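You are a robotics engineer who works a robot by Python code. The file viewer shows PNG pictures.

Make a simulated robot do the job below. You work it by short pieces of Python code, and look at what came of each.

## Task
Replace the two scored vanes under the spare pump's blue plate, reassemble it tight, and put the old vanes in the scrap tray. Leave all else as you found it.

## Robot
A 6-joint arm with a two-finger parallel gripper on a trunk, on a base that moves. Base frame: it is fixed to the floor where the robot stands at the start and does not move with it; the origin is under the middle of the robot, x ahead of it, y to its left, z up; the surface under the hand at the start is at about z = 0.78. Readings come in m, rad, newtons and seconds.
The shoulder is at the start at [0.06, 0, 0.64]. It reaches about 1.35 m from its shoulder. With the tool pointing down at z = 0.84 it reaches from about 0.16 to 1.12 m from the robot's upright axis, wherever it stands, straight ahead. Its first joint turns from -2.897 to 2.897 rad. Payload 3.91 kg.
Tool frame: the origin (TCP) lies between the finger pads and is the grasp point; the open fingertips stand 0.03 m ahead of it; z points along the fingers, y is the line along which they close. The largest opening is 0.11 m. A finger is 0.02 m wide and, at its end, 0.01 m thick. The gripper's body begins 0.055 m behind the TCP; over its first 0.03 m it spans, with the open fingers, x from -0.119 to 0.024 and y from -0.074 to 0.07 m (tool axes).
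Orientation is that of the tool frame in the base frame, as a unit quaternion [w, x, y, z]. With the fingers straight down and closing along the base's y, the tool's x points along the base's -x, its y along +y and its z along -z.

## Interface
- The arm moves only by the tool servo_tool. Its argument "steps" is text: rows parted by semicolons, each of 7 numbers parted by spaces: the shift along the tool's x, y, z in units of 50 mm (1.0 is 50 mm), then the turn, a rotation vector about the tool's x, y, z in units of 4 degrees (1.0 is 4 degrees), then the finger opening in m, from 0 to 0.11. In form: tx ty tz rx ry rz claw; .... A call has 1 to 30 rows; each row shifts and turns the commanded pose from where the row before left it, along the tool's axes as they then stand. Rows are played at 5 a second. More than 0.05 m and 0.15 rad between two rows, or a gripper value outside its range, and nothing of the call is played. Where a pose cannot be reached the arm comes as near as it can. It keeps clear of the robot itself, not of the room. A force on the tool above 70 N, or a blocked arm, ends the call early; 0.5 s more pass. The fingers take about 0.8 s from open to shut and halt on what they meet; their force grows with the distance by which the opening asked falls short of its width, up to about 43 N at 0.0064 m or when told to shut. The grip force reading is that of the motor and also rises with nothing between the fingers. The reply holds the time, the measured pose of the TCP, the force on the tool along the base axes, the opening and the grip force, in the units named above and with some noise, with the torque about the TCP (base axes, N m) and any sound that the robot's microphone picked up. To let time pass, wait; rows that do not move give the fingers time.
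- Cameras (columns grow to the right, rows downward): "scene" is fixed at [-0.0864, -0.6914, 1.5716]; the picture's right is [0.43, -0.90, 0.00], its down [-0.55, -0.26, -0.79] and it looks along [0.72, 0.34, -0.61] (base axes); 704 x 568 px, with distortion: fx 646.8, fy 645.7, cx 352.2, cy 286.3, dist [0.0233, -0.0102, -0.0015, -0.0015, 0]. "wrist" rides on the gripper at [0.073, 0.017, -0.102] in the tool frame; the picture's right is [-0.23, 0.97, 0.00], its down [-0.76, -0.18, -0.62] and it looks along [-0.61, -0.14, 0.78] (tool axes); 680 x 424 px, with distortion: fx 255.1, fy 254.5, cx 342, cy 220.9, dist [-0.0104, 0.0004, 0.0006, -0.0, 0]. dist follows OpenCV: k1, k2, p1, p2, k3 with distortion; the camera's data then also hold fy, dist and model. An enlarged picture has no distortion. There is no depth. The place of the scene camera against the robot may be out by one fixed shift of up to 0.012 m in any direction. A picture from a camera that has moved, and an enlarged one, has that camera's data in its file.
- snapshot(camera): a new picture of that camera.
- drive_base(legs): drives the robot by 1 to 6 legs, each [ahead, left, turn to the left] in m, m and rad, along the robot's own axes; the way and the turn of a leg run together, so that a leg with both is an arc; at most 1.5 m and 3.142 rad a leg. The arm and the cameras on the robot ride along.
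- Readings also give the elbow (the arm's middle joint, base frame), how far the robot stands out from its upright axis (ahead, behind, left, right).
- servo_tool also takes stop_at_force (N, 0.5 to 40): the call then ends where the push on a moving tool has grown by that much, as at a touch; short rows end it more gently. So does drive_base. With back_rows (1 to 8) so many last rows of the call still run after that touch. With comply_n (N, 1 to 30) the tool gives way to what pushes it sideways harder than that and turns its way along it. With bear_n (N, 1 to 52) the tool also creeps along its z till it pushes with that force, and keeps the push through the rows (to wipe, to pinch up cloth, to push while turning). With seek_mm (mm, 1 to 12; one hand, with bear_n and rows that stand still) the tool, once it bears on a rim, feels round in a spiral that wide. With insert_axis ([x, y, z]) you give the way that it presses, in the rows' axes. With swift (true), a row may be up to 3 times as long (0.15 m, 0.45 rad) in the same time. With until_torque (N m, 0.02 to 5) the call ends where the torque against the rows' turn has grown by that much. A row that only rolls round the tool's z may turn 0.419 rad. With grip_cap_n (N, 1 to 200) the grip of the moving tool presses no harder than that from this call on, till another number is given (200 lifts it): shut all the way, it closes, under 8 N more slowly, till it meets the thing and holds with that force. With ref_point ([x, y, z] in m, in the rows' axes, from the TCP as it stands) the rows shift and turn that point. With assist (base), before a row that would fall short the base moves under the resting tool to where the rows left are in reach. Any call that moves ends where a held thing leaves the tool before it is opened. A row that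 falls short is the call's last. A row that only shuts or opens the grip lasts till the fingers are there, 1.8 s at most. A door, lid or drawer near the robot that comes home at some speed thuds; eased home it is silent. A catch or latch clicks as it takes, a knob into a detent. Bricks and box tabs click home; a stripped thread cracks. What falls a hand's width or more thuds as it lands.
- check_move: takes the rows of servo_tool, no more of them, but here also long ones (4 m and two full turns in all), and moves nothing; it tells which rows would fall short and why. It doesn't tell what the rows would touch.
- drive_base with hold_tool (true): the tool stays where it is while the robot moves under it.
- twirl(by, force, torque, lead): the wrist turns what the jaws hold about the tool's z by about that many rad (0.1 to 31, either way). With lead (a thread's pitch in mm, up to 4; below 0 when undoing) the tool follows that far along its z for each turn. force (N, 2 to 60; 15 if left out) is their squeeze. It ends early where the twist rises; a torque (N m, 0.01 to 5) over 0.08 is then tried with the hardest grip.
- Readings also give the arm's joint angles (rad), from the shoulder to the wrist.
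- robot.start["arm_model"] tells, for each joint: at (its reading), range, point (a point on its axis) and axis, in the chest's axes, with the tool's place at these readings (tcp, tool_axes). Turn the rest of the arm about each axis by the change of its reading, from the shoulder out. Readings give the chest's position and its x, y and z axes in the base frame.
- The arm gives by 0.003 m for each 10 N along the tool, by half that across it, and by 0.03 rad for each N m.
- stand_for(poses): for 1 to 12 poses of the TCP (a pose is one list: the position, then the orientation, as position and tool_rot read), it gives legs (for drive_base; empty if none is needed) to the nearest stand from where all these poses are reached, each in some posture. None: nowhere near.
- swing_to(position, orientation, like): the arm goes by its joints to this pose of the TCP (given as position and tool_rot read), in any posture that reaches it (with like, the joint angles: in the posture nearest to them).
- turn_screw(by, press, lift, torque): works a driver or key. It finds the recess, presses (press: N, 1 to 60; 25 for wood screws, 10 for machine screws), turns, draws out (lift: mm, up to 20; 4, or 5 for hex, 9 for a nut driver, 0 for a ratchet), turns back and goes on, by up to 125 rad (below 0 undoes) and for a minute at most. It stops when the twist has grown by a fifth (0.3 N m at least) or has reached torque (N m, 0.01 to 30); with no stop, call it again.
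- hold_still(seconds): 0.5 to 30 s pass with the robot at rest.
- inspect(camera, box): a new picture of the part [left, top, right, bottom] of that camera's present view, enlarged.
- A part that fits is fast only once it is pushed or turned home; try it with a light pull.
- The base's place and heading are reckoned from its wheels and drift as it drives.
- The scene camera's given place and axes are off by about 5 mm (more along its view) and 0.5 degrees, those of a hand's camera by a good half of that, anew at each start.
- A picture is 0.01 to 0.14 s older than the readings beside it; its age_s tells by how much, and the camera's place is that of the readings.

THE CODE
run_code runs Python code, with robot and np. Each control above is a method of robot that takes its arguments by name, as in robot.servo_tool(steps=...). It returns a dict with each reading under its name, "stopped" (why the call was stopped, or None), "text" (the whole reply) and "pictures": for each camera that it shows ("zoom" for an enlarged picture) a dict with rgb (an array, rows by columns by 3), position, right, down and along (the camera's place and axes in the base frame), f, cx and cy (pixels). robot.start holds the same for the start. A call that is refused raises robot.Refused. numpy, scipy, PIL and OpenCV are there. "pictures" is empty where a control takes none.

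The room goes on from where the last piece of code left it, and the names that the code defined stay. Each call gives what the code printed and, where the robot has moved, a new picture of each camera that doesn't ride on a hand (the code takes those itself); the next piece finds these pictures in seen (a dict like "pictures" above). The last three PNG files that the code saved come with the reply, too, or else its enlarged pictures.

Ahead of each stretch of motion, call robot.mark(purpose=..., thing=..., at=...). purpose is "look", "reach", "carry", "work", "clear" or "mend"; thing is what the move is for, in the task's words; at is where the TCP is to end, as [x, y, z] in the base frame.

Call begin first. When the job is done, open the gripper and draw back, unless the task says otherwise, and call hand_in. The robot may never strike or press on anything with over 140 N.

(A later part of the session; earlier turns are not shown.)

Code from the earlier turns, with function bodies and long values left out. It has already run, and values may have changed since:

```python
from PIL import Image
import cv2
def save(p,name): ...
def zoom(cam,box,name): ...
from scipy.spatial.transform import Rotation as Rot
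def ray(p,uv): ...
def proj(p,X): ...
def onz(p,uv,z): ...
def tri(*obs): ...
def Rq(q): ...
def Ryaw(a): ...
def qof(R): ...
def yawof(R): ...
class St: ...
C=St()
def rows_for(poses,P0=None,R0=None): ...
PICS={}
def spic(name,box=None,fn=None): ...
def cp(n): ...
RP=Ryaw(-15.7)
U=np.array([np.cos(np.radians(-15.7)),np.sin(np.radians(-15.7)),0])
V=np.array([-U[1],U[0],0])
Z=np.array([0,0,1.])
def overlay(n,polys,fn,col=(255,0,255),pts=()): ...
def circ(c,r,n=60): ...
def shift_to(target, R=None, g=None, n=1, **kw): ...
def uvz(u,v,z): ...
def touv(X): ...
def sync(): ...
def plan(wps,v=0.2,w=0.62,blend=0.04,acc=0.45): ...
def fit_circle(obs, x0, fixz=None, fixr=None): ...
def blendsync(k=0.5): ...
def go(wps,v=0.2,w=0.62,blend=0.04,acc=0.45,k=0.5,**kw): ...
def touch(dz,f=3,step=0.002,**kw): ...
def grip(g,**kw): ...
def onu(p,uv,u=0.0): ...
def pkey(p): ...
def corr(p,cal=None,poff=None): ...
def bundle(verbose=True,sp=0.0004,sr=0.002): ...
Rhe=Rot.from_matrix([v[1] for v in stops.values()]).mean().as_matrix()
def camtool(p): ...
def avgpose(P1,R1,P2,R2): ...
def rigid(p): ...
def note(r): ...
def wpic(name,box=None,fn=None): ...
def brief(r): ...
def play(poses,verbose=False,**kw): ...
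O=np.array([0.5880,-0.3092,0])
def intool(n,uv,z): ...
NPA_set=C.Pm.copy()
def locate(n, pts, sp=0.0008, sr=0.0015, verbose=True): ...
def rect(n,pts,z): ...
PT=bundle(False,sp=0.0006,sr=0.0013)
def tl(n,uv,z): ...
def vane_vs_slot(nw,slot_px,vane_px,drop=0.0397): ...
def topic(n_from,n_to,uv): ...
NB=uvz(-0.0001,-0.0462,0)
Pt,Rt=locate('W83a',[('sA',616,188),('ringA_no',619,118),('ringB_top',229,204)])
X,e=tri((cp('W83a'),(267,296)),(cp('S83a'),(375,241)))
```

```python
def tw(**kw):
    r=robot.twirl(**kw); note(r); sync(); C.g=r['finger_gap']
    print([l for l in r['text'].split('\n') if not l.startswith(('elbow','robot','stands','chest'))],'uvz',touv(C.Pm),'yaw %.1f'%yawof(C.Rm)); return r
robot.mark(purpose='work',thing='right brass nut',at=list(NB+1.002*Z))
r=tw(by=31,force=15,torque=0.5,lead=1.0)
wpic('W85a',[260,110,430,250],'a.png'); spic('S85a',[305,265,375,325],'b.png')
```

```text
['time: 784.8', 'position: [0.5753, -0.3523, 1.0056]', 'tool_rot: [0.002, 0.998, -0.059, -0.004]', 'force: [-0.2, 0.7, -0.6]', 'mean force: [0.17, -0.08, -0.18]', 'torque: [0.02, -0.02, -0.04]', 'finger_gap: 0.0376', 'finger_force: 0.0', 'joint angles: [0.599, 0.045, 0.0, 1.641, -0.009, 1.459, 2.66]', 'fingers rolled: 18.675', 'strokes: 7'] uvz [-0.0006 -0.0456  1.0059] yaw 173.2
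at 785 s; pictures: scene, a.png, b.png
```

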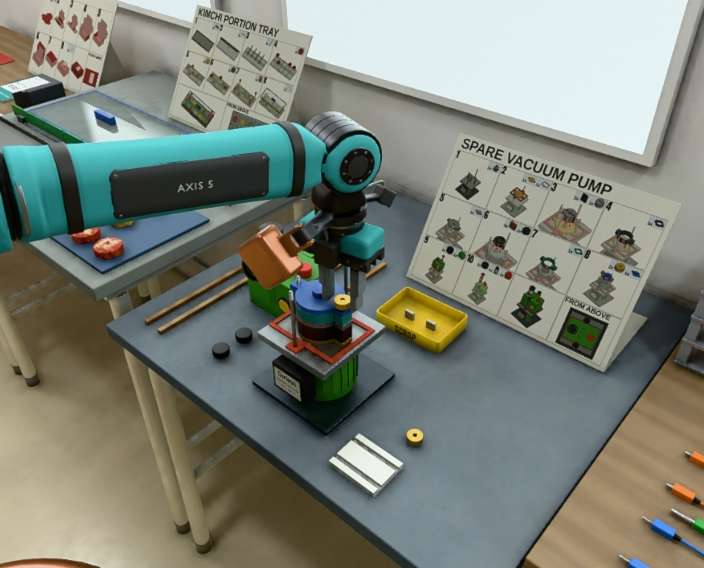

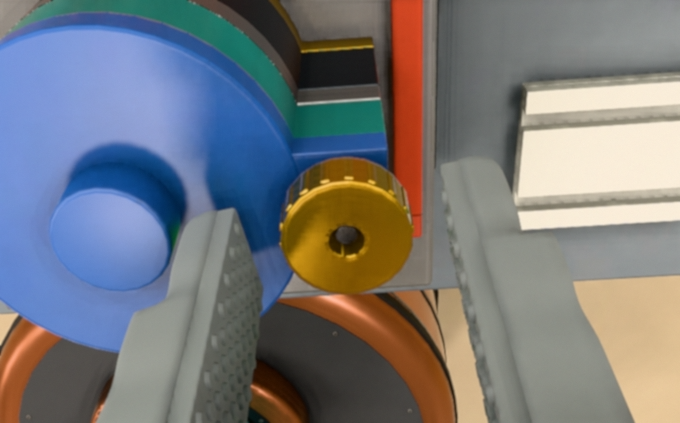

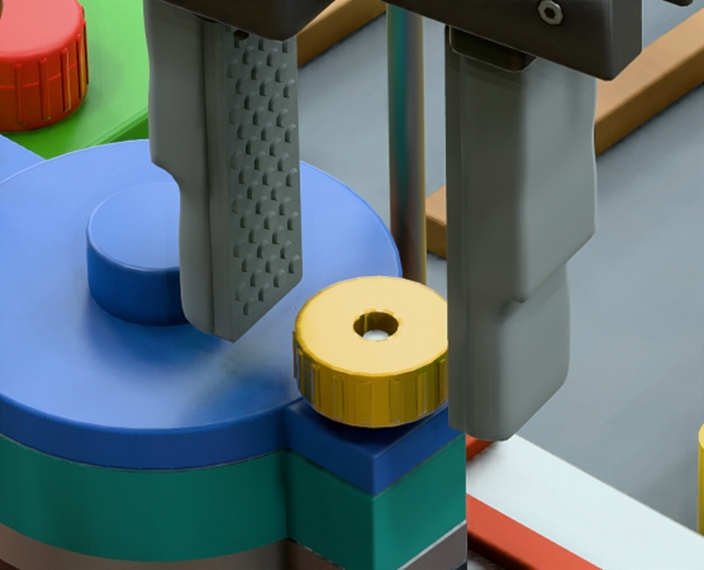

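```python
r=play([(C.P-0.002*Z,C.R,C.g),(C.P-0.0042*Z,C.R,C.g)])
r=tw(by=20,force=15,torque=0.5,lead=1.0)
wpic('W86a',[260,110,430,250],'a.png'); spic('S86a',[320,285,365,325],'b.png'); save(PICS['S18c'],'c.png')
```

```text
t 785.8 pos [ 0.5752 -0.3535  1.0022] uvz [-0.0004 -0.0462  1.0022] err mm [ 1.1 -0.8  0.5] [-0.9 -0.4  0.6] yaw 173.2 rot err [0.01 0.   0.01] F [0.1, 0.4, 0.9] T [0.01, 0.02, -0.05] gap 0.0376 0.1 stop None
['time: 838.7', 'position: [0.5767, -0.3542, 1.0019]', 'tool_rot: [-0.001, 0.885, 0.465, -0.009]', 'force: [-0.1, -0.2, -0.3]', 'mean force: [-0.03, 0.43, 0.21]', 'torque: [-0.02, 0.0, -0.01]', 'finger_gap: 0.0372', 'finger_force: 0.0', 'joint angles: [0.597, 0.047, 0.0, 1.646, -0.014, 1.454, 1.578]', 'fingers rolled: 7.871', 'strokes: 6', 'stopped: it turns too hard, or the strokes slip, at about 0.39 N m'] uvz [ 0.0008 -0.0464  1.0011] yaw -124.6
at 839 s; pictures: scene, a.png, b.png, c.png
```

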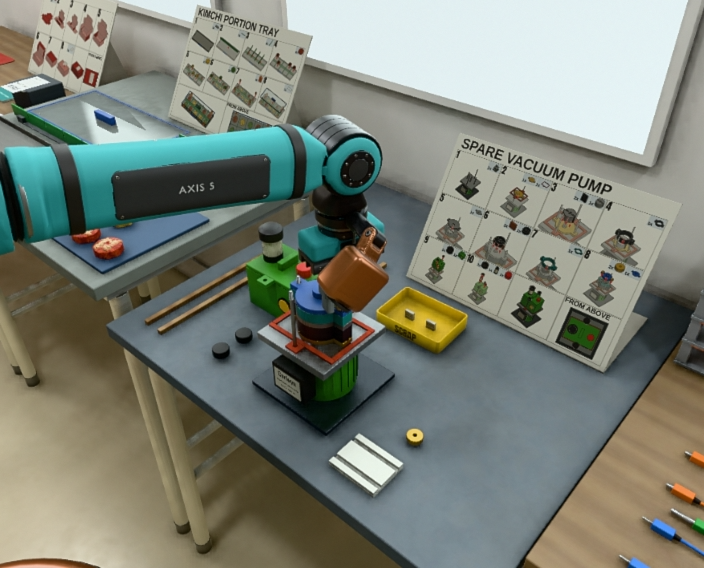

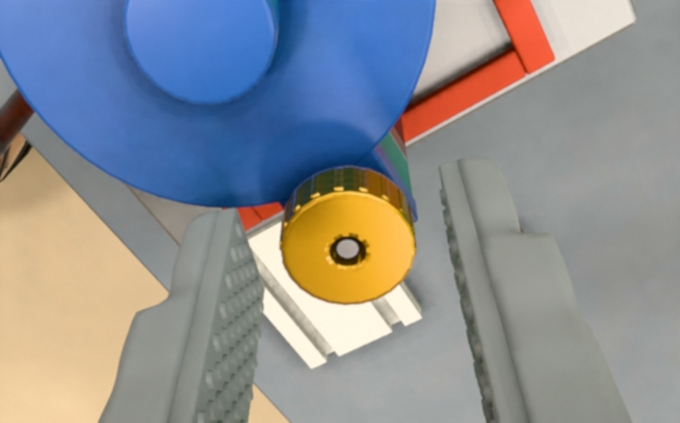

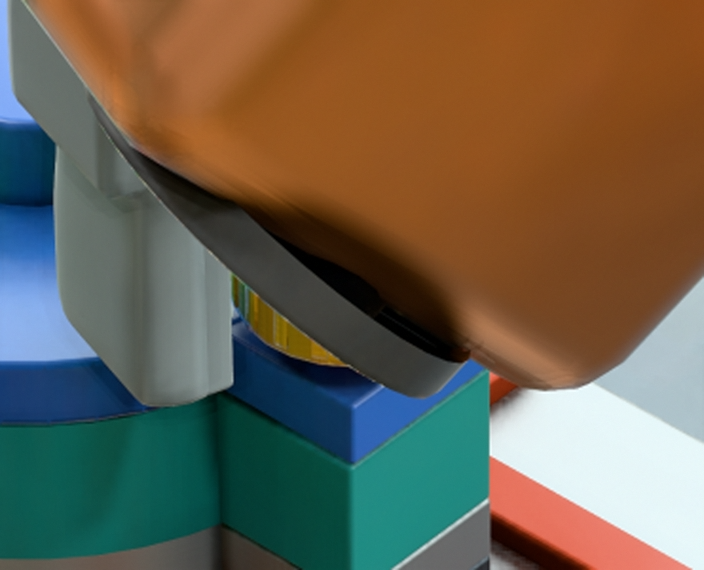

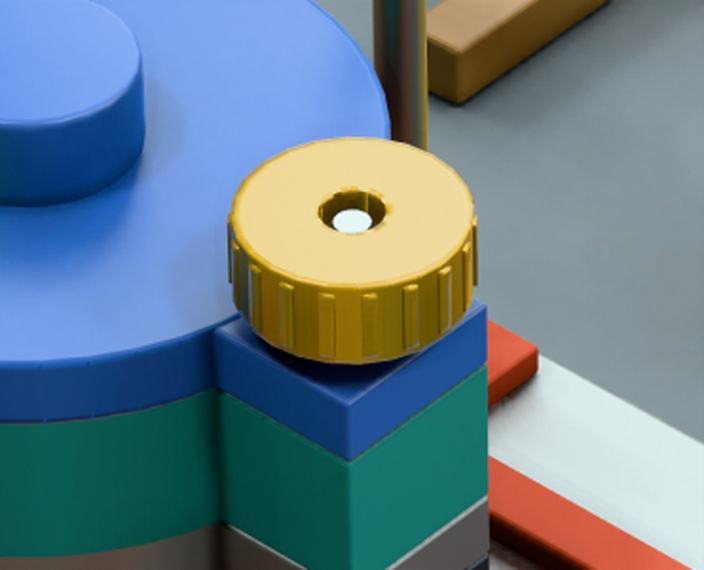

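```python
r=grip(0.0,grip_cap_n=200)
wpic('W87a',[305,150,395,230],'a.png'); y0=yawof(C.Rm); R0=C.R.copy(); P0=C.P.copy()
poses=[(P0,R0@Rot.from_euler('z',1.5*(i+1),degrees=True).as_matrix(),0.0) for i in range(16)]
r=play(poses,until_torque=0.5)
print(r['text']); print('turned',y0-yawof(C.Rm))
wpic('W88a',[305,150,395,230],'b.png')
```

```text
t 839.3 pos [ 0.5757 -0.3532  1.0005] uvz [ 0.0001 -0.0457  1.0005] err mm [-1.   1.7 -0.3] [-0.2  0.  -0.9] yaw -124.6 rot err [ 0.01  0.02 -0.  ] F [-1.7, 0.5, 0.6] T [0.0, -0.03, -0.01] gap 0.0231 42.7 stop None
['mean force: [-0.92, -0.27, 0.32]']
t 843.7 pos [ 0.5753 -0.3529  1.001 ] uvz [-0.0004 -0.0455  1.001 ] err mm [-1.   1.7 -0.3] [-1.   0.7  0. ] yaw -147.6 rot err [-0.07  0.06  0.96] F [1.6, 1.2, 1.5] T [0.09, 0.02, 0.42] gap 0.0233 42.8 stop None
time: 843.7
position: [0.5753, -0.3524, 1.0008]
tool_rot: [0.002, 0.96, 0.279, -0.009]
force: [1.6, 1.2, 1.5]
torque: [0.09, 0.02, 0.42]
finger_gap: 0.0233
finger_force: 42.8
joint angles: [0.597, 0.047, 0.0, 1.646, -0.014, 1.454, 1.981]
elbow: [0.1175, -0.0416, 1.2319]
joints allow a turn about the tool's z of: [0.873, -4.887]
robot x, y, heading: [-0.0008, 0.0006, -0.002]
stands out: [0.674, 0.305, 0.305, 0.424]
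chest position: [0.0621, -0.0003, 0.6385]
chest axes: [[1.0, 0.0001, -0.0029], [-0.0001, 1.0, 0.0011], [0.0029, -0.0011, 1.0]]
turned 23.037575719272567
at 844 s; pictures: scene, a.png, b.png
```

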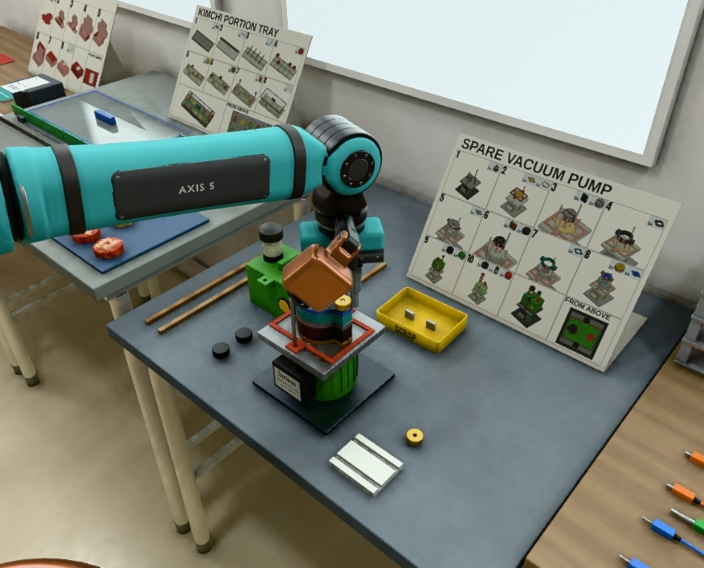

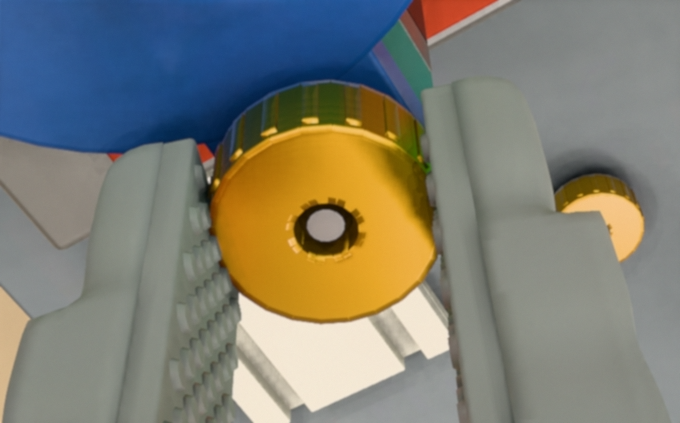

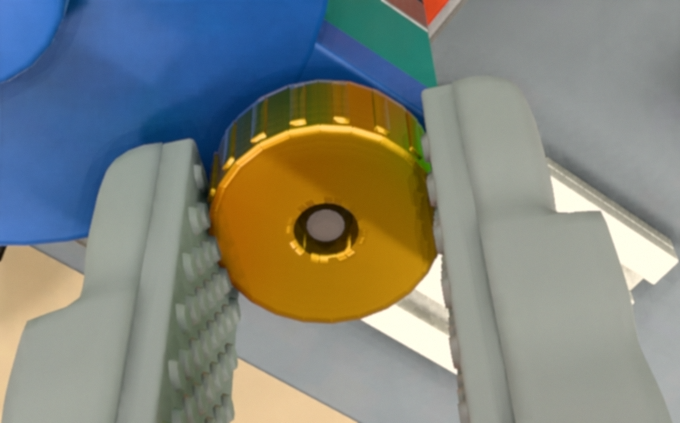

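```python
def unwrap(n,c,z,r0,r1,N=720):
    p=cp(n); a=np.radians(np.arange(N)*360/N); out=[]
    for rr in np.linspace(r0,r1,40):
        q=proj(p,np.c_[c[0]+rr*np.cos(a),c[1]+rr*np.sin(a),np.full(N,z)]).astype(np.float32)
        out.append(cv2.remap(PICS[n]['rgb'],q[None,:,0],q[None,:,1],cv2.INTER_LINEAR)[0])
    return np.array(out)
ims=[]
for n,cu,ribs in [('W87a',(325,229),[(237,153),(269,132),(311,121),(353,122),(390,136)]),('W88a',(325,229),[(229,162),(259,136),(298,122),(341,121),(381,131)])]:
    c=onz(cp(n),cu,0.9797); print(n,[round(float(np.degrees(np.arctan2(*(onz(cp(n),uv,0.9792)-c)[[1,0]]))),1) for uv in ribs])
    ims+= [unwrap(n,c,0.9797,0.002,0.0055),unwrap(n,c,0.9795,0.0105,0.014)]
Image.fromarray(np.vstack([ims[0],ims[2],ims[1],ims[3]])).resize((1440,480)).save('a.png')
```

```text
W87a [88.1, 69.4, 49.4, 30.2, 11.7]
W88a [70.9, 51.3, 32.2, 12.6, -6.5]
at 844 s; pictures: a.png
```

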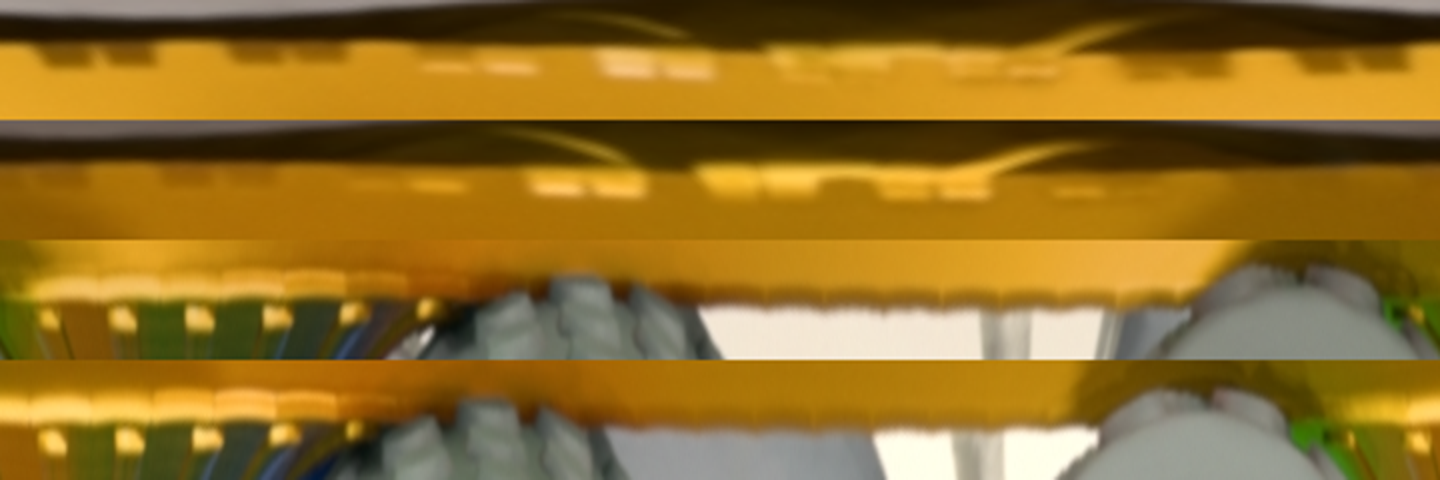

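```python
robot.mark(purpose='clear',thing='right brass nut',at=list(NB+1.04*Z))
r=grip(0.036); yw=yawof(C.Rm)
NA_T=NPA_set*[1,1,0]
robot.mark(purpose='reach',thing='left brass nut',at=list(NA_T+0.816*Z))
r=go([(C.P*[1,1,0]+1.04*Z,Ryaw(yw+3),0.036),(uvz(0,-0.16,1.03),Ryaw(-95),0.036),(NA_T+0.95*Z,Ryaw(-55),0.036),(NA_T+0.86*Z,RP,0.036),(NA_T+0.816*Z,RP,0.036,0.1)],blend=0.025,w=0.7,k=0.5)
wpic('W89a',[260,110,430,250],'a.png'); save(PICS['W25a'],'b.png')
```

```text
t 844.4 pos [ 0.5746 -0.3541  1.0005] uvz [-0.0007 -0.0469  1.0005] err mm [-1.7  0.5 -0.8] [-1.6 -0.5 -0.4] yaw -148.3 rot err [-0.    0.04  0.22] F [0.8, 0.3, -0.1] T [0.0, 0.01, 0.0] gap 0.0363 0.0 stop None
['mean force: [0.13, 0.67, 0.54]']
t 849.3 pos [ 0.5366 -0.4909  0.8171] uvz [-0.0004 -0.1888  0.8171] err mm [ 0.3 -0.4  0.7] [1.  1.5 1.6] yaw -15.7 rot err [-0.01 -0.09  0.05] F [0.3, 0.1, -0.1] T [0.02, 0.0, 0.0] gap 0.0363 0.1 stop None
at 849 s; pictures: scene, a.png, b.png
```

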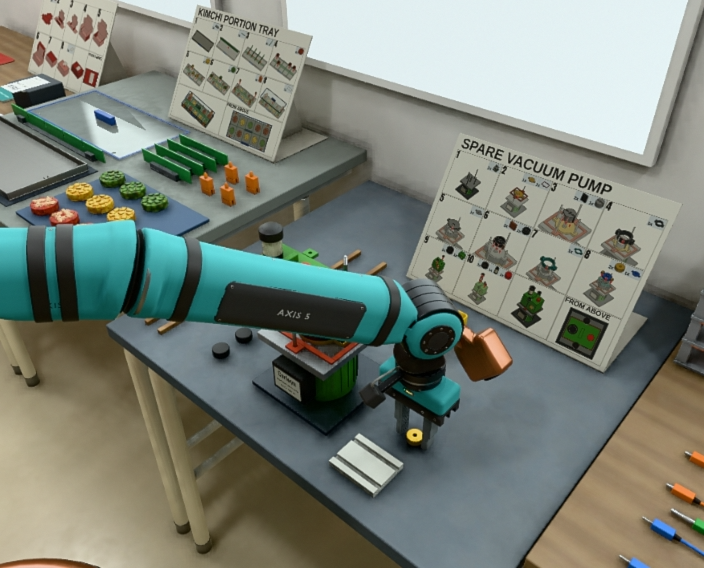

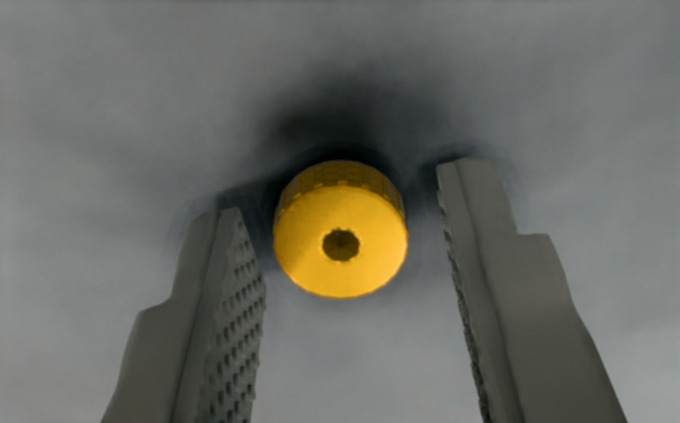

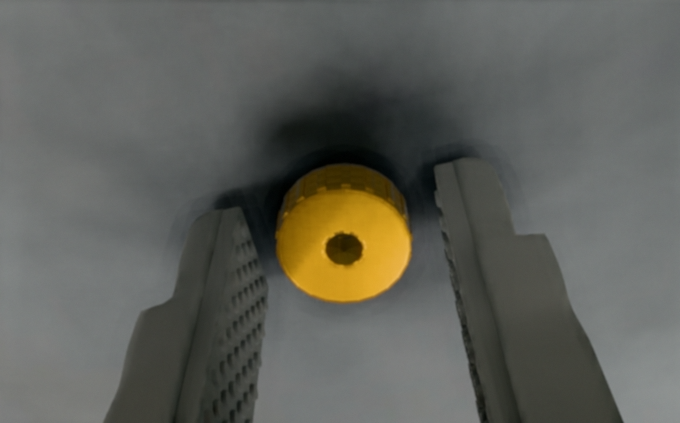

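```python
r=play([(C.P+C.R@[0.0002,-0.0004,0.0012],C.R,0.03),(C.P+C.R@[0.0003,-0.0005,0.002],C.R,0.0)],grip_cap_n=20); wpic('W90a',[260,110,430,250],'c.png')
NA=uvz(-0.0002,0.0452,0)
robot.mark(purpose='carry',thing='left brass nut onto its stud',at=list(NA+1.004*Z))
r=go([(C.P*[1,1,0]+0.99*Z,RP,0.0),(uvz(0.0,-0.10,1.045),RP,0.0),(NA+1.04*Z,RP,0.0),(NA+1.017*Z,RP,0.0,0.05)],v=0.18,acc=0.35,blend=0.02,k=0)
wpic('W91a',[200,70,440,260],'a.png'); spic('S91a',[265,240,335,300],'b.png')
```

```text
t 850.7 pos [ 0.5372 -0.4913  0.8139] uvz [ 0.0004 -0.1891  0.8139] err mm [ 2.4  0.9 -0.3] [1.1 0.  0. ] yaw -15.7 rot err [-0.22 -0.05 -0.01] F [-0.1, -0.4, -0.5] T [0.01, 0.01, -0.03] gap 0.0236 20.9 stop None
t 852.3 pos [ 0.5365 -0.4916  0.9045] uvz [-0.0002 -0.1895  0.9045] err mm [ -63.2 -225.9 -113.8] [ -63.9 -226.  -111.3] yaw -15.7 rot err [-0.16 -0.08 -0.03] F [-1.1, 0.4, -0.2] T [-0.02, 0.03, 0.02] gap 0.005 0.1 stop stopped in row 6: the held thing left the tool; the commanded pose is now the measured one
at 852 s; pictures: scene, c.png, a.png, b.png
```

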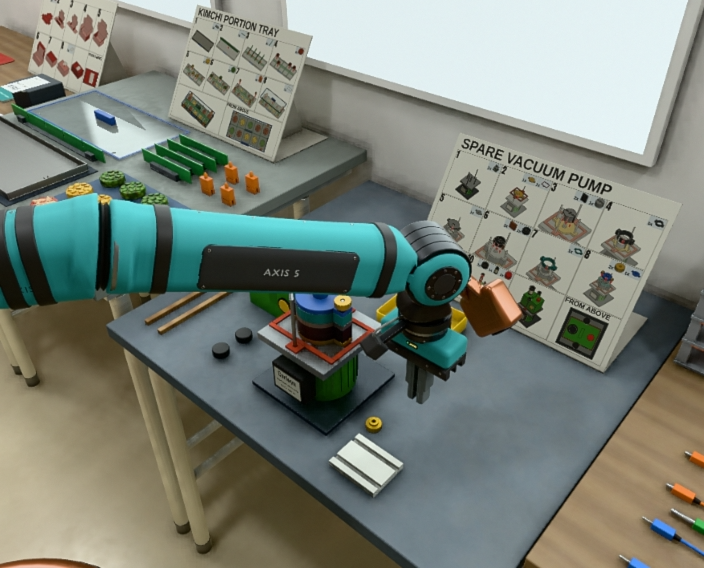

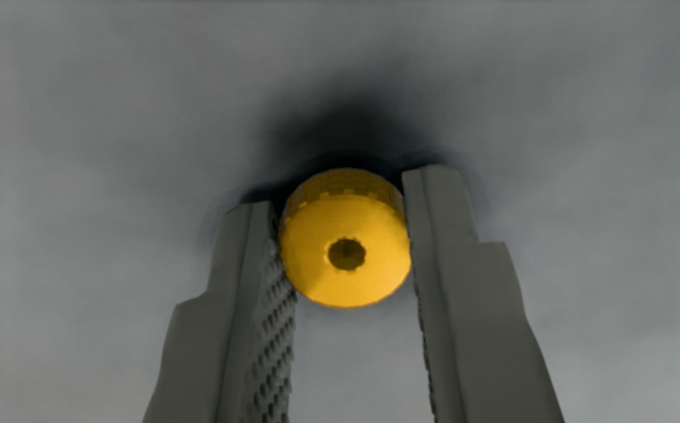

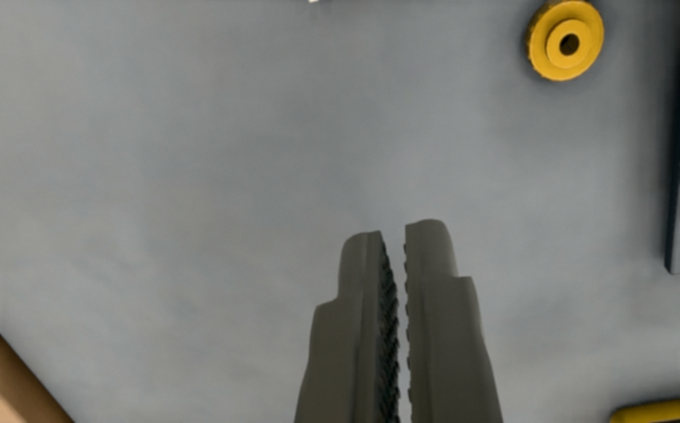

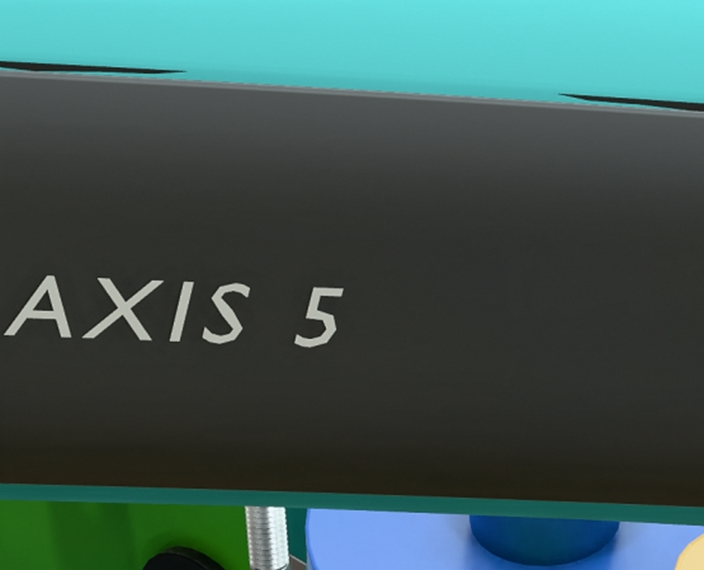

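```python
spic('S92a',[350,402,398,446],'a.png'); wpic('W92a',[395,50,485,130],'b.png')
def mark_tool(n,pts):
    p=cp(n); im=np.ascontiguousarray(PICS[n]['rgb']).copy()
    for x in pts:
        q=proj(p,p['P']+p['R']@np.array(x))[0]; cv2.drawMarker(im,(int(q[0]),int(q[1])),(255,0,255),cv2.MARKER_CROSS,14,2)
    return im
cc=PICS['W91a']['R'].T@(cp('W91a')['position']-PICS['W91a']['P']); print(cc)
spic('S92b',[345,265,535,420])
ims=[mark_tool(n,[cc,[0,0,0.03]]) for n in ['S37a','S16a','S24a','S92b']]
Image.fromarray(np.vstack([np.hstack(ims[:2]),np.hstack(ims[2:])])).save('c.png')
```

```text
[ 0.0754  0.0151 -0.0992]
at 852 s; pictures: a.png, b.png, c.png
```

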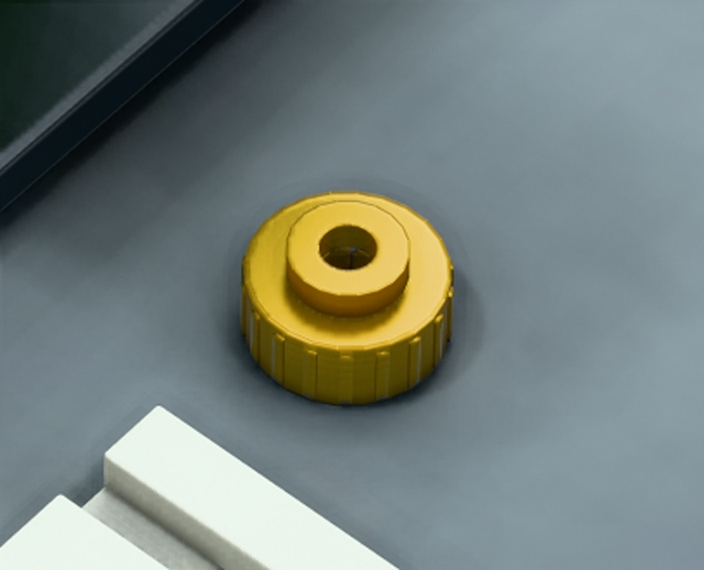

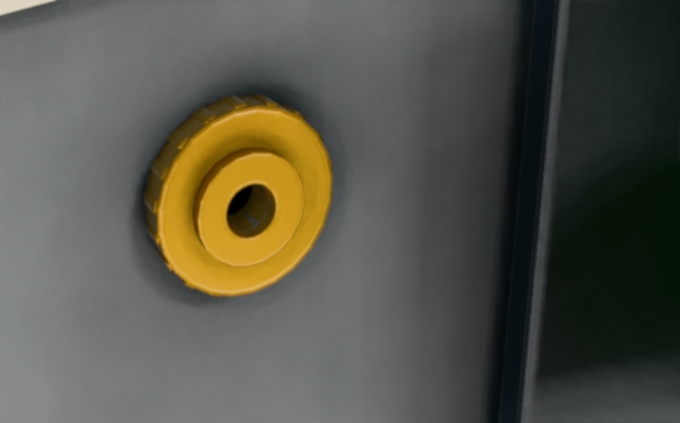

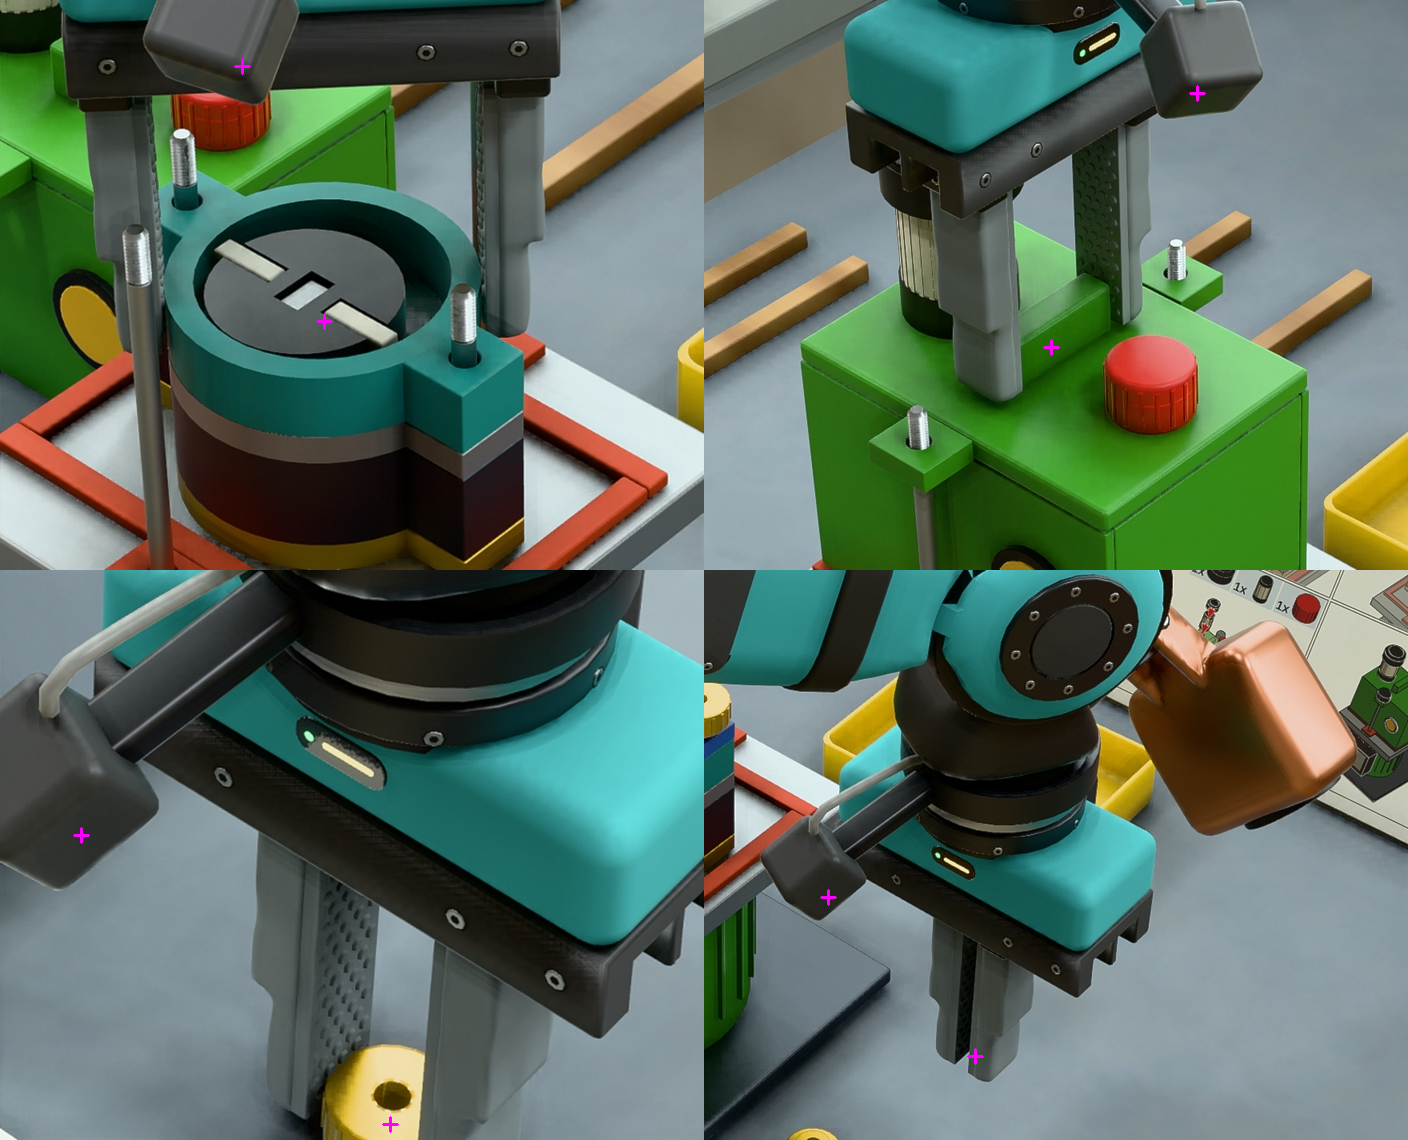

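```python
X,e=tri((cp('W92a'),(251,211)),(cp('S92a'),(349,247))); print(touv(X),e,touv(onz(cp('S92a'),(349,247),0.7947)),touv(onz(cp('W92a'),(251,211),0.7947)))
print('holder corner',touv(onz(cp('S92a'),(160,406),0.7903)))
NX=(onz(cp('S92a'),(349,247),0.7947)+onz(cp('W92a'),(251,211),0.7947))/2*[1,1,0]
TIPV=np.array([0,0,0.03])
def Rtilt(yaw,phi): return Ryaw(yaw)@Rot.from_euler('y',-phi,degrees=True).as_matrix()   # phi>0: camera side down
print(Rtilt(74.3,49)[:,0],Rtilt(74.3,49)[:,2]@V)
def plan_tip(wps,**kw):
    P=C.P.copy(); C.P=P+C.R@TIPV
    try: pl=plan(wps,**kw)
    finally: C.P=P
    return [(p-R@TIPV,R,g) for p,R,g in pl]
def boxpts(lo,hi,n=5):
    g=np.meshgrid(*[np.linspace(a,b,n) for a,b in zip(lo,hi)]); return np.c_[g[0].ravel(),g[1].ravel(),g[2].ravel()]
# the side housing, carved from its outlines in the scene pictures
def omask(n):
    h=cv2.cvtColor(PICS[n]['rgb'],cv2.COLOR_RGB2HSV); m=((h[...,0]>3)&(h[...,0]<19)&(h[...,1]>90)).astype(np.uint8)
    k,l,s,_=cv2.connectedComponentsWithStats(cv2.morphologyEx(m,cv2.MORPH_OPEN,np.ones((5,5)))); i=1+np.argmax(s[1:,4])
    m=np.zeros_like(m); cv2.fillConvexPoly(m,cv2.convexHull(np.argwhere(l==i)[:,::-1].astype(np.int32)),1); return cv2.dilate(m,np.ones((9,9)))
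g=boxpts([-0.2,-0.12,-0.22],[-0.03,0.06,-0.05],50); keep=np.ones(len(g),bool)
for n in ['G0','S92b','S59a']:
    p=cp(n); q=np.round(proj(p,p['P']+g@p['R'].T)).astype(int); m=omask(n); ins=(q[:,0]>=0)&(q[:,0]<704)&(q[:,1]>=0)&(q[:,1]<570)
    ok=np.ones(len(g),bool) if n=='S59a' else np.zeros(len(g),bool); ok[ins]=m[q[ins,1],q[ins,0]]>0; keep&=ok
OR=g[keep]; print(len(OR),OR.min(0),OR.max(0))
for phi in (25,30,33,35,40): print(phi,np.min((0.03-OR[:,2])*np.cos(np.radians(phi))+OR[:,0]*np.sin(np.radians(phi))))
```

```text
[-0.0216 -0.1262  0.7949] [0.0001, 0.0001] [-0.0215 -0.126   0.7947] [-0.0215 -0.1263  0.7947]
holder corner [-0.0519 -0.1223  0.7903]
[-0.1775 -0.6316 -0.7547] 0.754709580222772
10616 [-0.2    -0.109  -0.1576] [-0.03    0.0453 -0.05  ]
25 -0.012019029385207894
30 -0.0307179676972449
33 -0.04183416156737149
35 -0.04918312372708987
40 -0.0672739664877896
at 852 s; pictures: none, as the robot has not moved
```

```python
SIL={'G0':[(473,18),(525,15),(600,100),(616,150),(606,185),(560,212),(505,229),(428,140),(440,95)],
'S92b':[(512,72),(565,49),(600,75),(652,170),(640,215),(612,243),(550,260),(500,266),(424,190),(428,120)],
'S59a':[(470,118),(540,115),(640,165),(712,215),(700,290),(570,480),(530,530),(505,537),(420,497),(345,435),(293,365),(380,225)]}
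g=boxpts([-0.2,-0.12,-0.22],[-0.03,0.06,-0.05],60); keep=np.ones(len(g),bool)
for n,s in SIL.items():
    p=cp(n); q=proj(p,p['P']+g@p['R'].T); m=np.zeros((900,1000),np.uint8); cv2.fillConvexPoly(m,cv2.convexHull(np.array(s,np.int32)+100),1); m=cv2.dilate(m,np.ones((7,7)))
    q=np.round(q).astype(int)+100; ins=(q[:,0]>=0)&(q[:,0]<1000)&(q[:,1]>=0)&(q[:,1]<900); ok=np.zeros(len(g),bool); ok[ins]=m[q[ins,1],q[ins,0]]>0; keep&=ok
OR=g[keep]; print(len(OR),OR.min(0),OR.max(0))
for phi in (25,30,33,35,40): print(phi,np.min((0.03-OR[:,2])*np.cos(np.radians(phi))+OR[:,0]*np.sin(np.radians(phi))))
from scipy.spatial import ConvexHull
ORh=OR[ConvexHull(OR).vertices]
Rc=Rhe; CAMB=boxpts([-0.015,-0.015,-0.03],[0.015,0.015,0.003],3)@Rc.T+cc
for phi in (45,48,49,50,52): print(phi,np.min((0.03-CAMB[:,2])*np.cos(np.radians(phi))-CAMB[:,0]*np.sin(np.radians(phi))))
```

```text
10737 [-0.1395 -0.0895 -0.1393] [-0.0646  0.0142 -0.05  ]
25 0.02329466604498954
30 0.011061693319704247
33 0.003675506951680771
35 -0.0012554655709770407
40 -0.013563069610592351
45 0.020575888542190085
48 0.012929207733347006
49 0.010371400641221648
50 0.007810434319990969
52 0.002682145095521185
at 852 s; pictures: none, as the robot has not moved
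```

```python
PA,PB=51,-33
def handpts(g):
    f=[boxpts([-0.01,s*g/2,0.008],[0.01,s*(g/2+0.01),0.03],4) for s in (1,-1)]+[boxpts([-0.011,s*g/2,-0.055],[0.011,s*(g/2+0.015),0.008],4) for s in (1,-1)]
    return dict(fing=np.vstack(f),body=boxpts([-0.025,-0.06,-0.11],[0.025,0.06,-0.055],7),box=boxpts([-0.055,-0.01,-0.11],[-0.024,0.04,-0.058],3),wrist=boxpts([-0.05,-0.05,-0.26],[0.05,0.05,-0.11],5),cam=CAMB,orange=ORh)
OBST=dict(table=([-0.16,-0.42,0.7],[0.6,0.45,0.78]),base=([-0.085,-0.085,0.78],[0.085,0.085,0.79]),motor=([-0.08,-0.055,0.78],[0.055,0.055,0.89]),flange=([-0.072,-0.072,0.884],[0.072,0.072,0.901]),stack=([-0.038,-0.056,0.9],[0.038,0.056,0.981]),s1=([-0.061,-0.003,0.9],[-0.055,0.003,1.007]),s2=([0.055,-0.003,0.9],[0.061,0.003,1.007]),holder=([-0.12,-0.207,0.78],[-0.052,-0.122,0.791]),tray=([0.17,-0.107,0.78],[0.275,0.037,0.808]),board=([0.34,-0.36,0.78],[0.5,0.08,1.05]))
def clear(poses):
    best={}
    for p,R,g in poses:
        for hn,pts in handpts(max(g,0.024)).items():
            X=p+pts@R.T-O; X=np.c_[X@U,X@V,X[:,2]]
            for on,(lo,hi) in OBST.items():
                d=np.linalg.norm(np.maximum(np.maximum(np.array(lo)-X,X-np.array(hi)),0),axis=1).min()
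                best[hn,on]=min(best.get((hn,on),9),d)
    return [(k,round(v*1e3,1)) for k,v in sorted(best.items(),key=lambda kv:kv[1])[:5]]
RG1=Rtilt(74.3,PA); TG1=NX+0.0055*V+0.789*Z
FL=uvz(0.02,-0.265,0)
C.g=0.0
app=plan_tip([(uvz(-0.015,-0.205,0.865),Rtilt(25,25),0.034),(TG1-RG1[:,2]*0.05+0.012*Z,RG1,0.034),(TG1-RG1[:,2]*0.022+0.004*Z,RG1,0.034)],v=0.15,blend=0.025)
print(len(app),clear(app),robot.check_move(steps=rows_for(app))['text'])
seq=[(TG1-RG1@TIPV,RG1,0.034)]; print(clear(seq))
for R,z in [(Rtilt(29.3,10),0.82),(Rtilt(-15.7,PB),0.7875),(Rtilt(-15.7,10),0.79),(Rtilt(-15.7,PA),0.79)]: seq.append((FL+z*Z-R@TIPV,R,0.034)); print(clear(seq[-1:]))
print(robot.check_move(steps=rows_for([app[-1]]+seq))['text'])
```

```text
18 [(('fing', 'holder'), np.float64(8.8)), (('fing', 'table'), np.float64(19.1)), (('cam', 'table'), np.float64(32.1)), (('body', 'holder'), np.float64(51.5)), (('fing', 'base'), np.float64(52.6))] every row is in reach
[(('fing', 'table'), np.float64(1.2)), (('fing', 'holder'), np.float64(3.3)), (('cam', 'table'), np.float64(14.2)), (('fing', 'base'), np.float64(30.1)), (('body', 'holder'), np.float64(32.1))]
[(('fing', 'table'), np.float64(38.3)), (('fing', 'holder'), np.float64(70.4)), (('body', 'holder'), np.float64(116.3)), (('body', 'table'), np.float64(119.4)), (('orange', 'flange'), np.float64(122.3))]
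[(('fing', 'table'), np.float64(2.1)), (('orange', 'table'), np.float64(11.2)), (('box', 'table'), np.float64(51.3)), (('body', 'table'), np.float64(65.2)), (('fing', 'holder'), np.float64(70.8))]
[(('fing', 'table'), np.float64(8.3)), (('fing', 'holder'), np.float64(65.7)), (('body', 'holder'), np.float64(84.9)), (('body', 'table'), np.float64(89.4)), (('box', 'table'), np.float64(100.8))]
[(('fing', 'table'), np.float64(2.2)), (('cam', 'table'), np.float64(15.2)), (('cam', 'holder'), np.float64(27.9)), (('body', 'holder'), np.float64(33.1)), (('fing', 'holder'), np.float64(43.1))]
every row is in reach
at 852 s; pictures: scene
```

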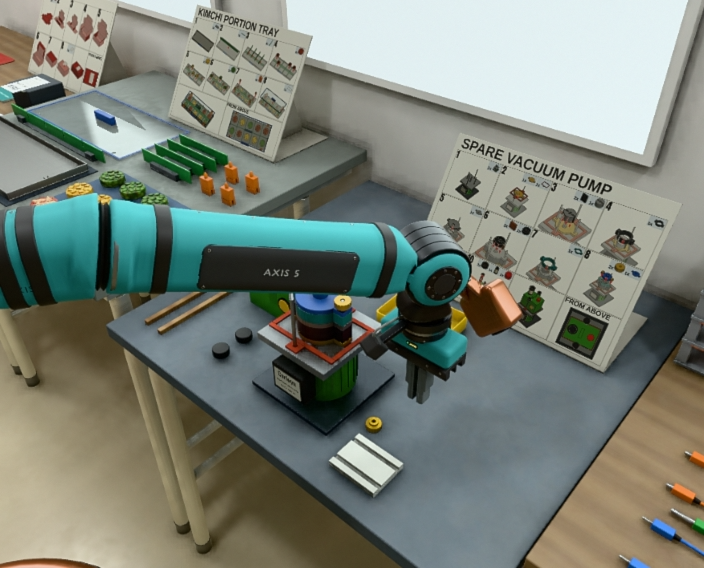

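```python
robot.mark(purpose='mend',thing='dropped brass nut: turn it right side up',at=list(TG1-RG1@TIPV))
r=play(app)
wpic('W93a',[280,110,420,240],'a.png'); spic('S93a',[340,395,410,455],'b.png')
```

```text
t 856.3 pos [ 0.5246 -0.4576  0.8255] uvz [-0.0208 -0.16    0.8255] err mm [ 1.7  1.3 -1. ] [0.2 0.2 0.6] yaw 74.4 rot err [-0.35 -0.17  0.14] F [-0.6, 0.2, 0.0] T [0.05, 0.02, -0.03] gap 0.0338 0.0 stop None
at 856 s; pictures: scene, a.png, b.png
```

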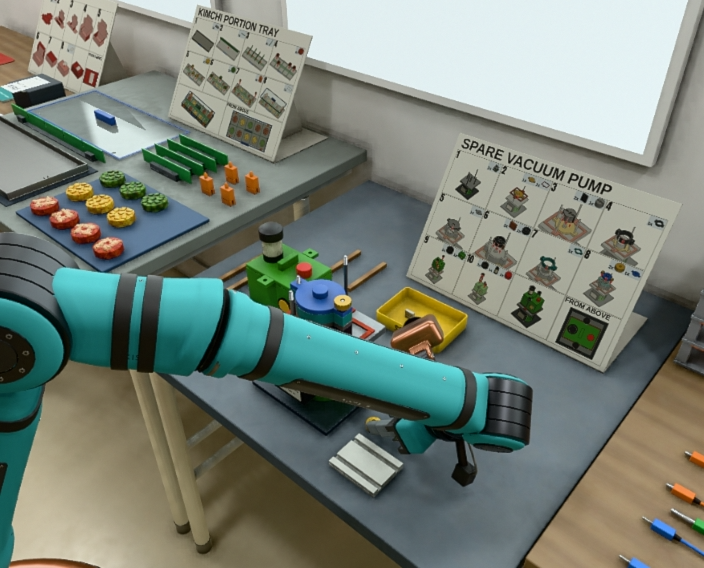

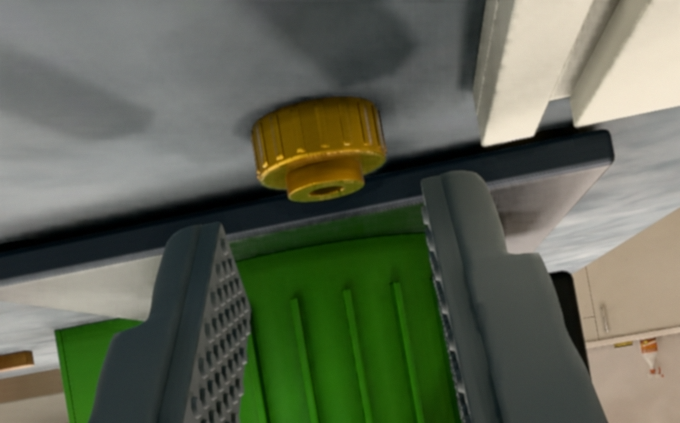

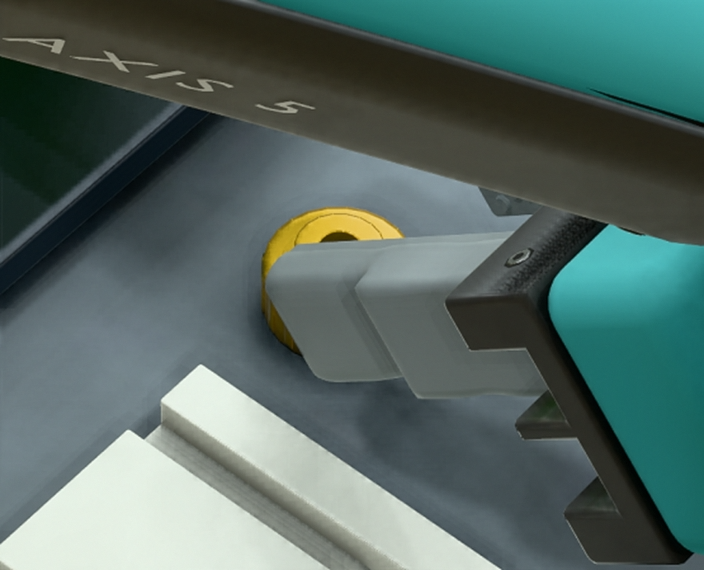

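```python
Pt,Rt=locate('W93a',[(NX+0.7947*Z,327,189)])
print('tip',touv(Pt+Rt@TIPV),'cmd tip',touv(C.P+C.R@TIPV))
C.P=(Pt+C.P)/2
ps=plan_tip([(TG1+0.0005*U+0.004*Z-0.004*V,RG1,0.034),(TG1+0.0005*U,RG1,0.034)],v=0.025,blend=0.005)
r=play(ps,stop_at_force=3)
wpic('W94a',[290,130,410,240],'a.png'); spic('S94a',[340,395,410,455],'b.png')
```

```text
W93a true uvz [-0.0214 -0.1598  0.8264] yaw 74.44 tilt [ 0.05 44.35] cmd [-0.0215 -0.161   0.8257] res [0.3 0.4]
tip [-0.0213 -0.1366  0.8074] cmd tip [-0.0215 -0.1377  0.8068]
t 858.0 pos [ 0.5283 -0.4432  0.8072] uvz [-0.0212 -0.1452  0.8072] err mm [-1.  -0.7 -0.7] [ 0.  -1.5 -0.7] yaw 74.4 rot err [-0.38 -0.11  0.11] F [0.1, 0.1, -0.6] T [0.0, -0.01, -0.01] gap 0.0338 0.1 stop None
at 858 s; pictures: scene, a.png, b.png
```

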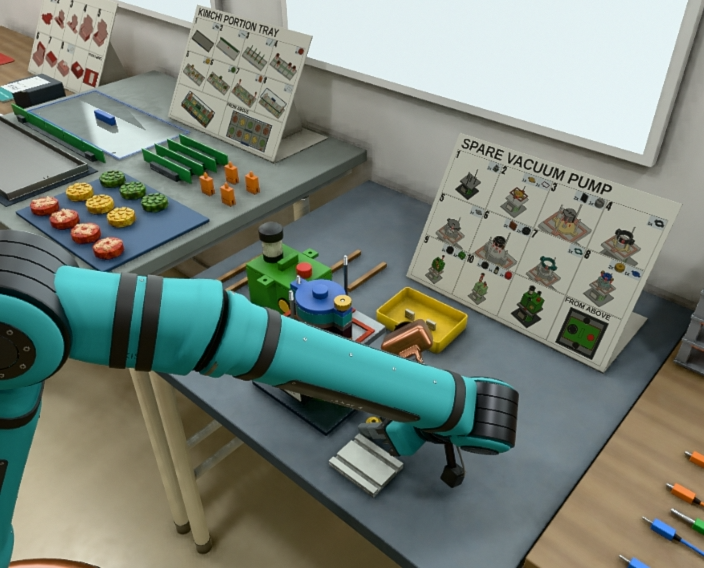

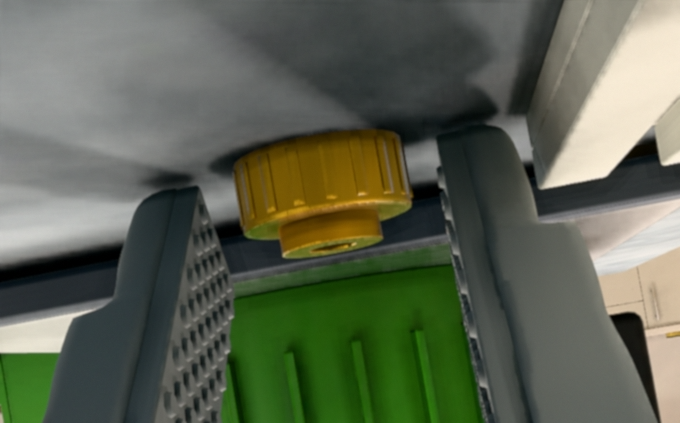

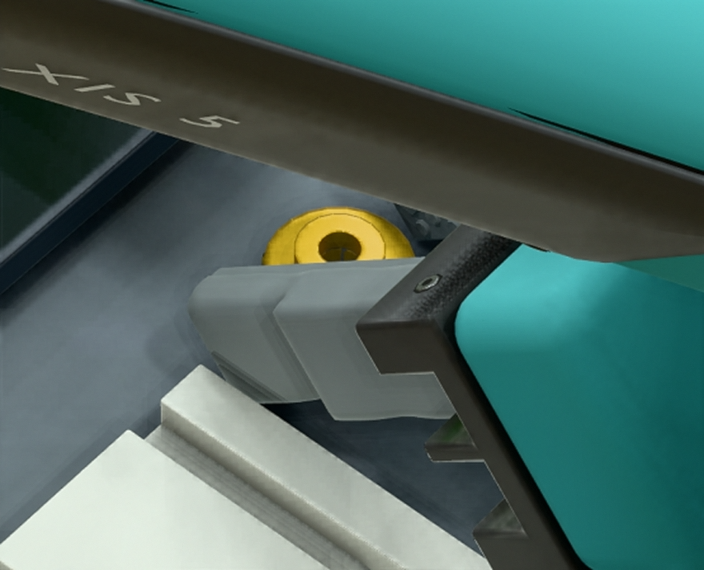

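```python
Pt,Rt=locate('W94a',[(NX+0.7947*Z,333,246)])
p=cp('S94a'); print(proj(p,Pt+Rt@[-0.0232,0.0459,-0.0643]))
print('tip',touv(Pt+Rt@TIPV),'nut centre in tool',Rt.T@(NX+0.785*Z-Pt)-TIPV)
r=grip(0.0,grip_cap_n=25); wpic('W95a',[290,130,410,240],'a.png')
G1nut=Rt.T@(NX+0.785*Z-Pt); G1n=Rt.T@Z
```

```text
W94a true uvz [-0.0214 -0.145   0.8082] yaw 74.41 tilt [ 0.04 44.32] cmd [-0.021  -0.1439  0.8079] res [0.2 0.4]
[[430.626  285.2787]]
tip [-0.0213 -0.1218  0.7892] nut centre in tool [ 0.006   0.0002 -0.0007]
t 858.7 pos [ 0.5281 -0.4435  0.8071] uvz [-0.0213 -0.1455  0.8071] err mm [-1.2 -1.  -0.8] [-0.1 -1.8 -0.8] yaw 74.3 rot err [-0.26  0.1   0.05] F [0.1, 0.3, 0.5] T [-0.02, -0.03, 0.01] gap 0.0234 24.4 stop None
['mean force: [-0.23, -0.07, -0.31]']
at 859 s; pictures: scene, a.png
```

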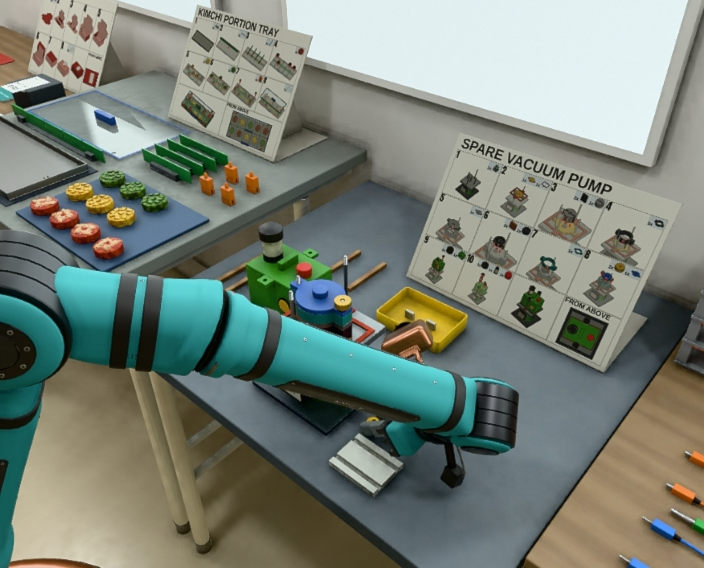

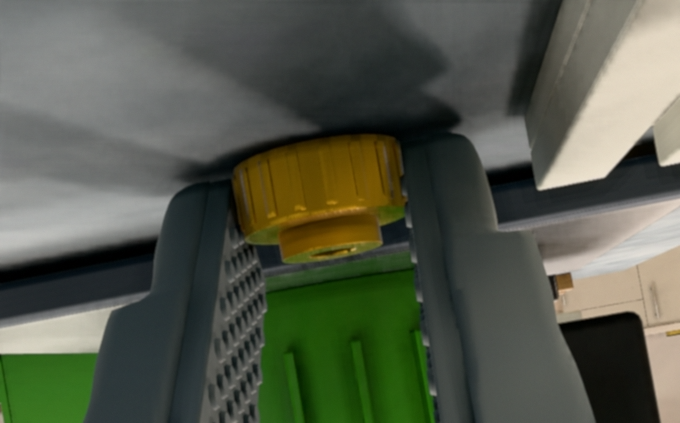

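```python
RB=Rtilt(-15.7,PB); RA=Rtilt(-15.7,PA)
tip=C.P+C.R@TIPV
ps=plan_tip([(tip+0.025*Z,RG1,0.0,0.05),(uvz(-0.005,-0.20,0.82),Rtilt(55,35),0.0),(FL+0.815*Z,Rtilt(0,-15),0.0),(FL+0.805*Z,RB,0.0),(FL+0.796*Z,RB,0.0,0.04)],v=0.12,w=0.55,blend=0.015,acc=0.3)
print(len(ps),clear(ps),robot.check_move(steps=rows_for(ps[:30]))['text'])
if len(ps)<=30:
    r=play(ps)
    wpic('W96a',[290,130,410,240],'a.png'); spic('S96a',[420,420,510,495],'b.png')
```

```text
25 [(('fing', 'table'), np.float64(6.8)), (('fing', 'holder'), np.float64(9.0)), (('orange', 'table'), np.float64(19.7)), (('cam', 'table'), np.float64(19.8)), (('fing', 'base'), np.float64(31.8))] every row is in reach
t 864.1 pos [ 0.5518 -0.574   0.8223] uvz [ 0.0368 -0.2647  0.8223] err mm [0.9 0.5 1.1] [ 0.2 -0.2  1.1] yaw -15.7 rot err [-0.56 -0.18 -0.02] F [0.3, 0.3, -0.9] T [-0.01, -0.03, -0.03] gap 0.0235 23.9 stop None
at 864 s; pictures: scene, a.png, b.png
```

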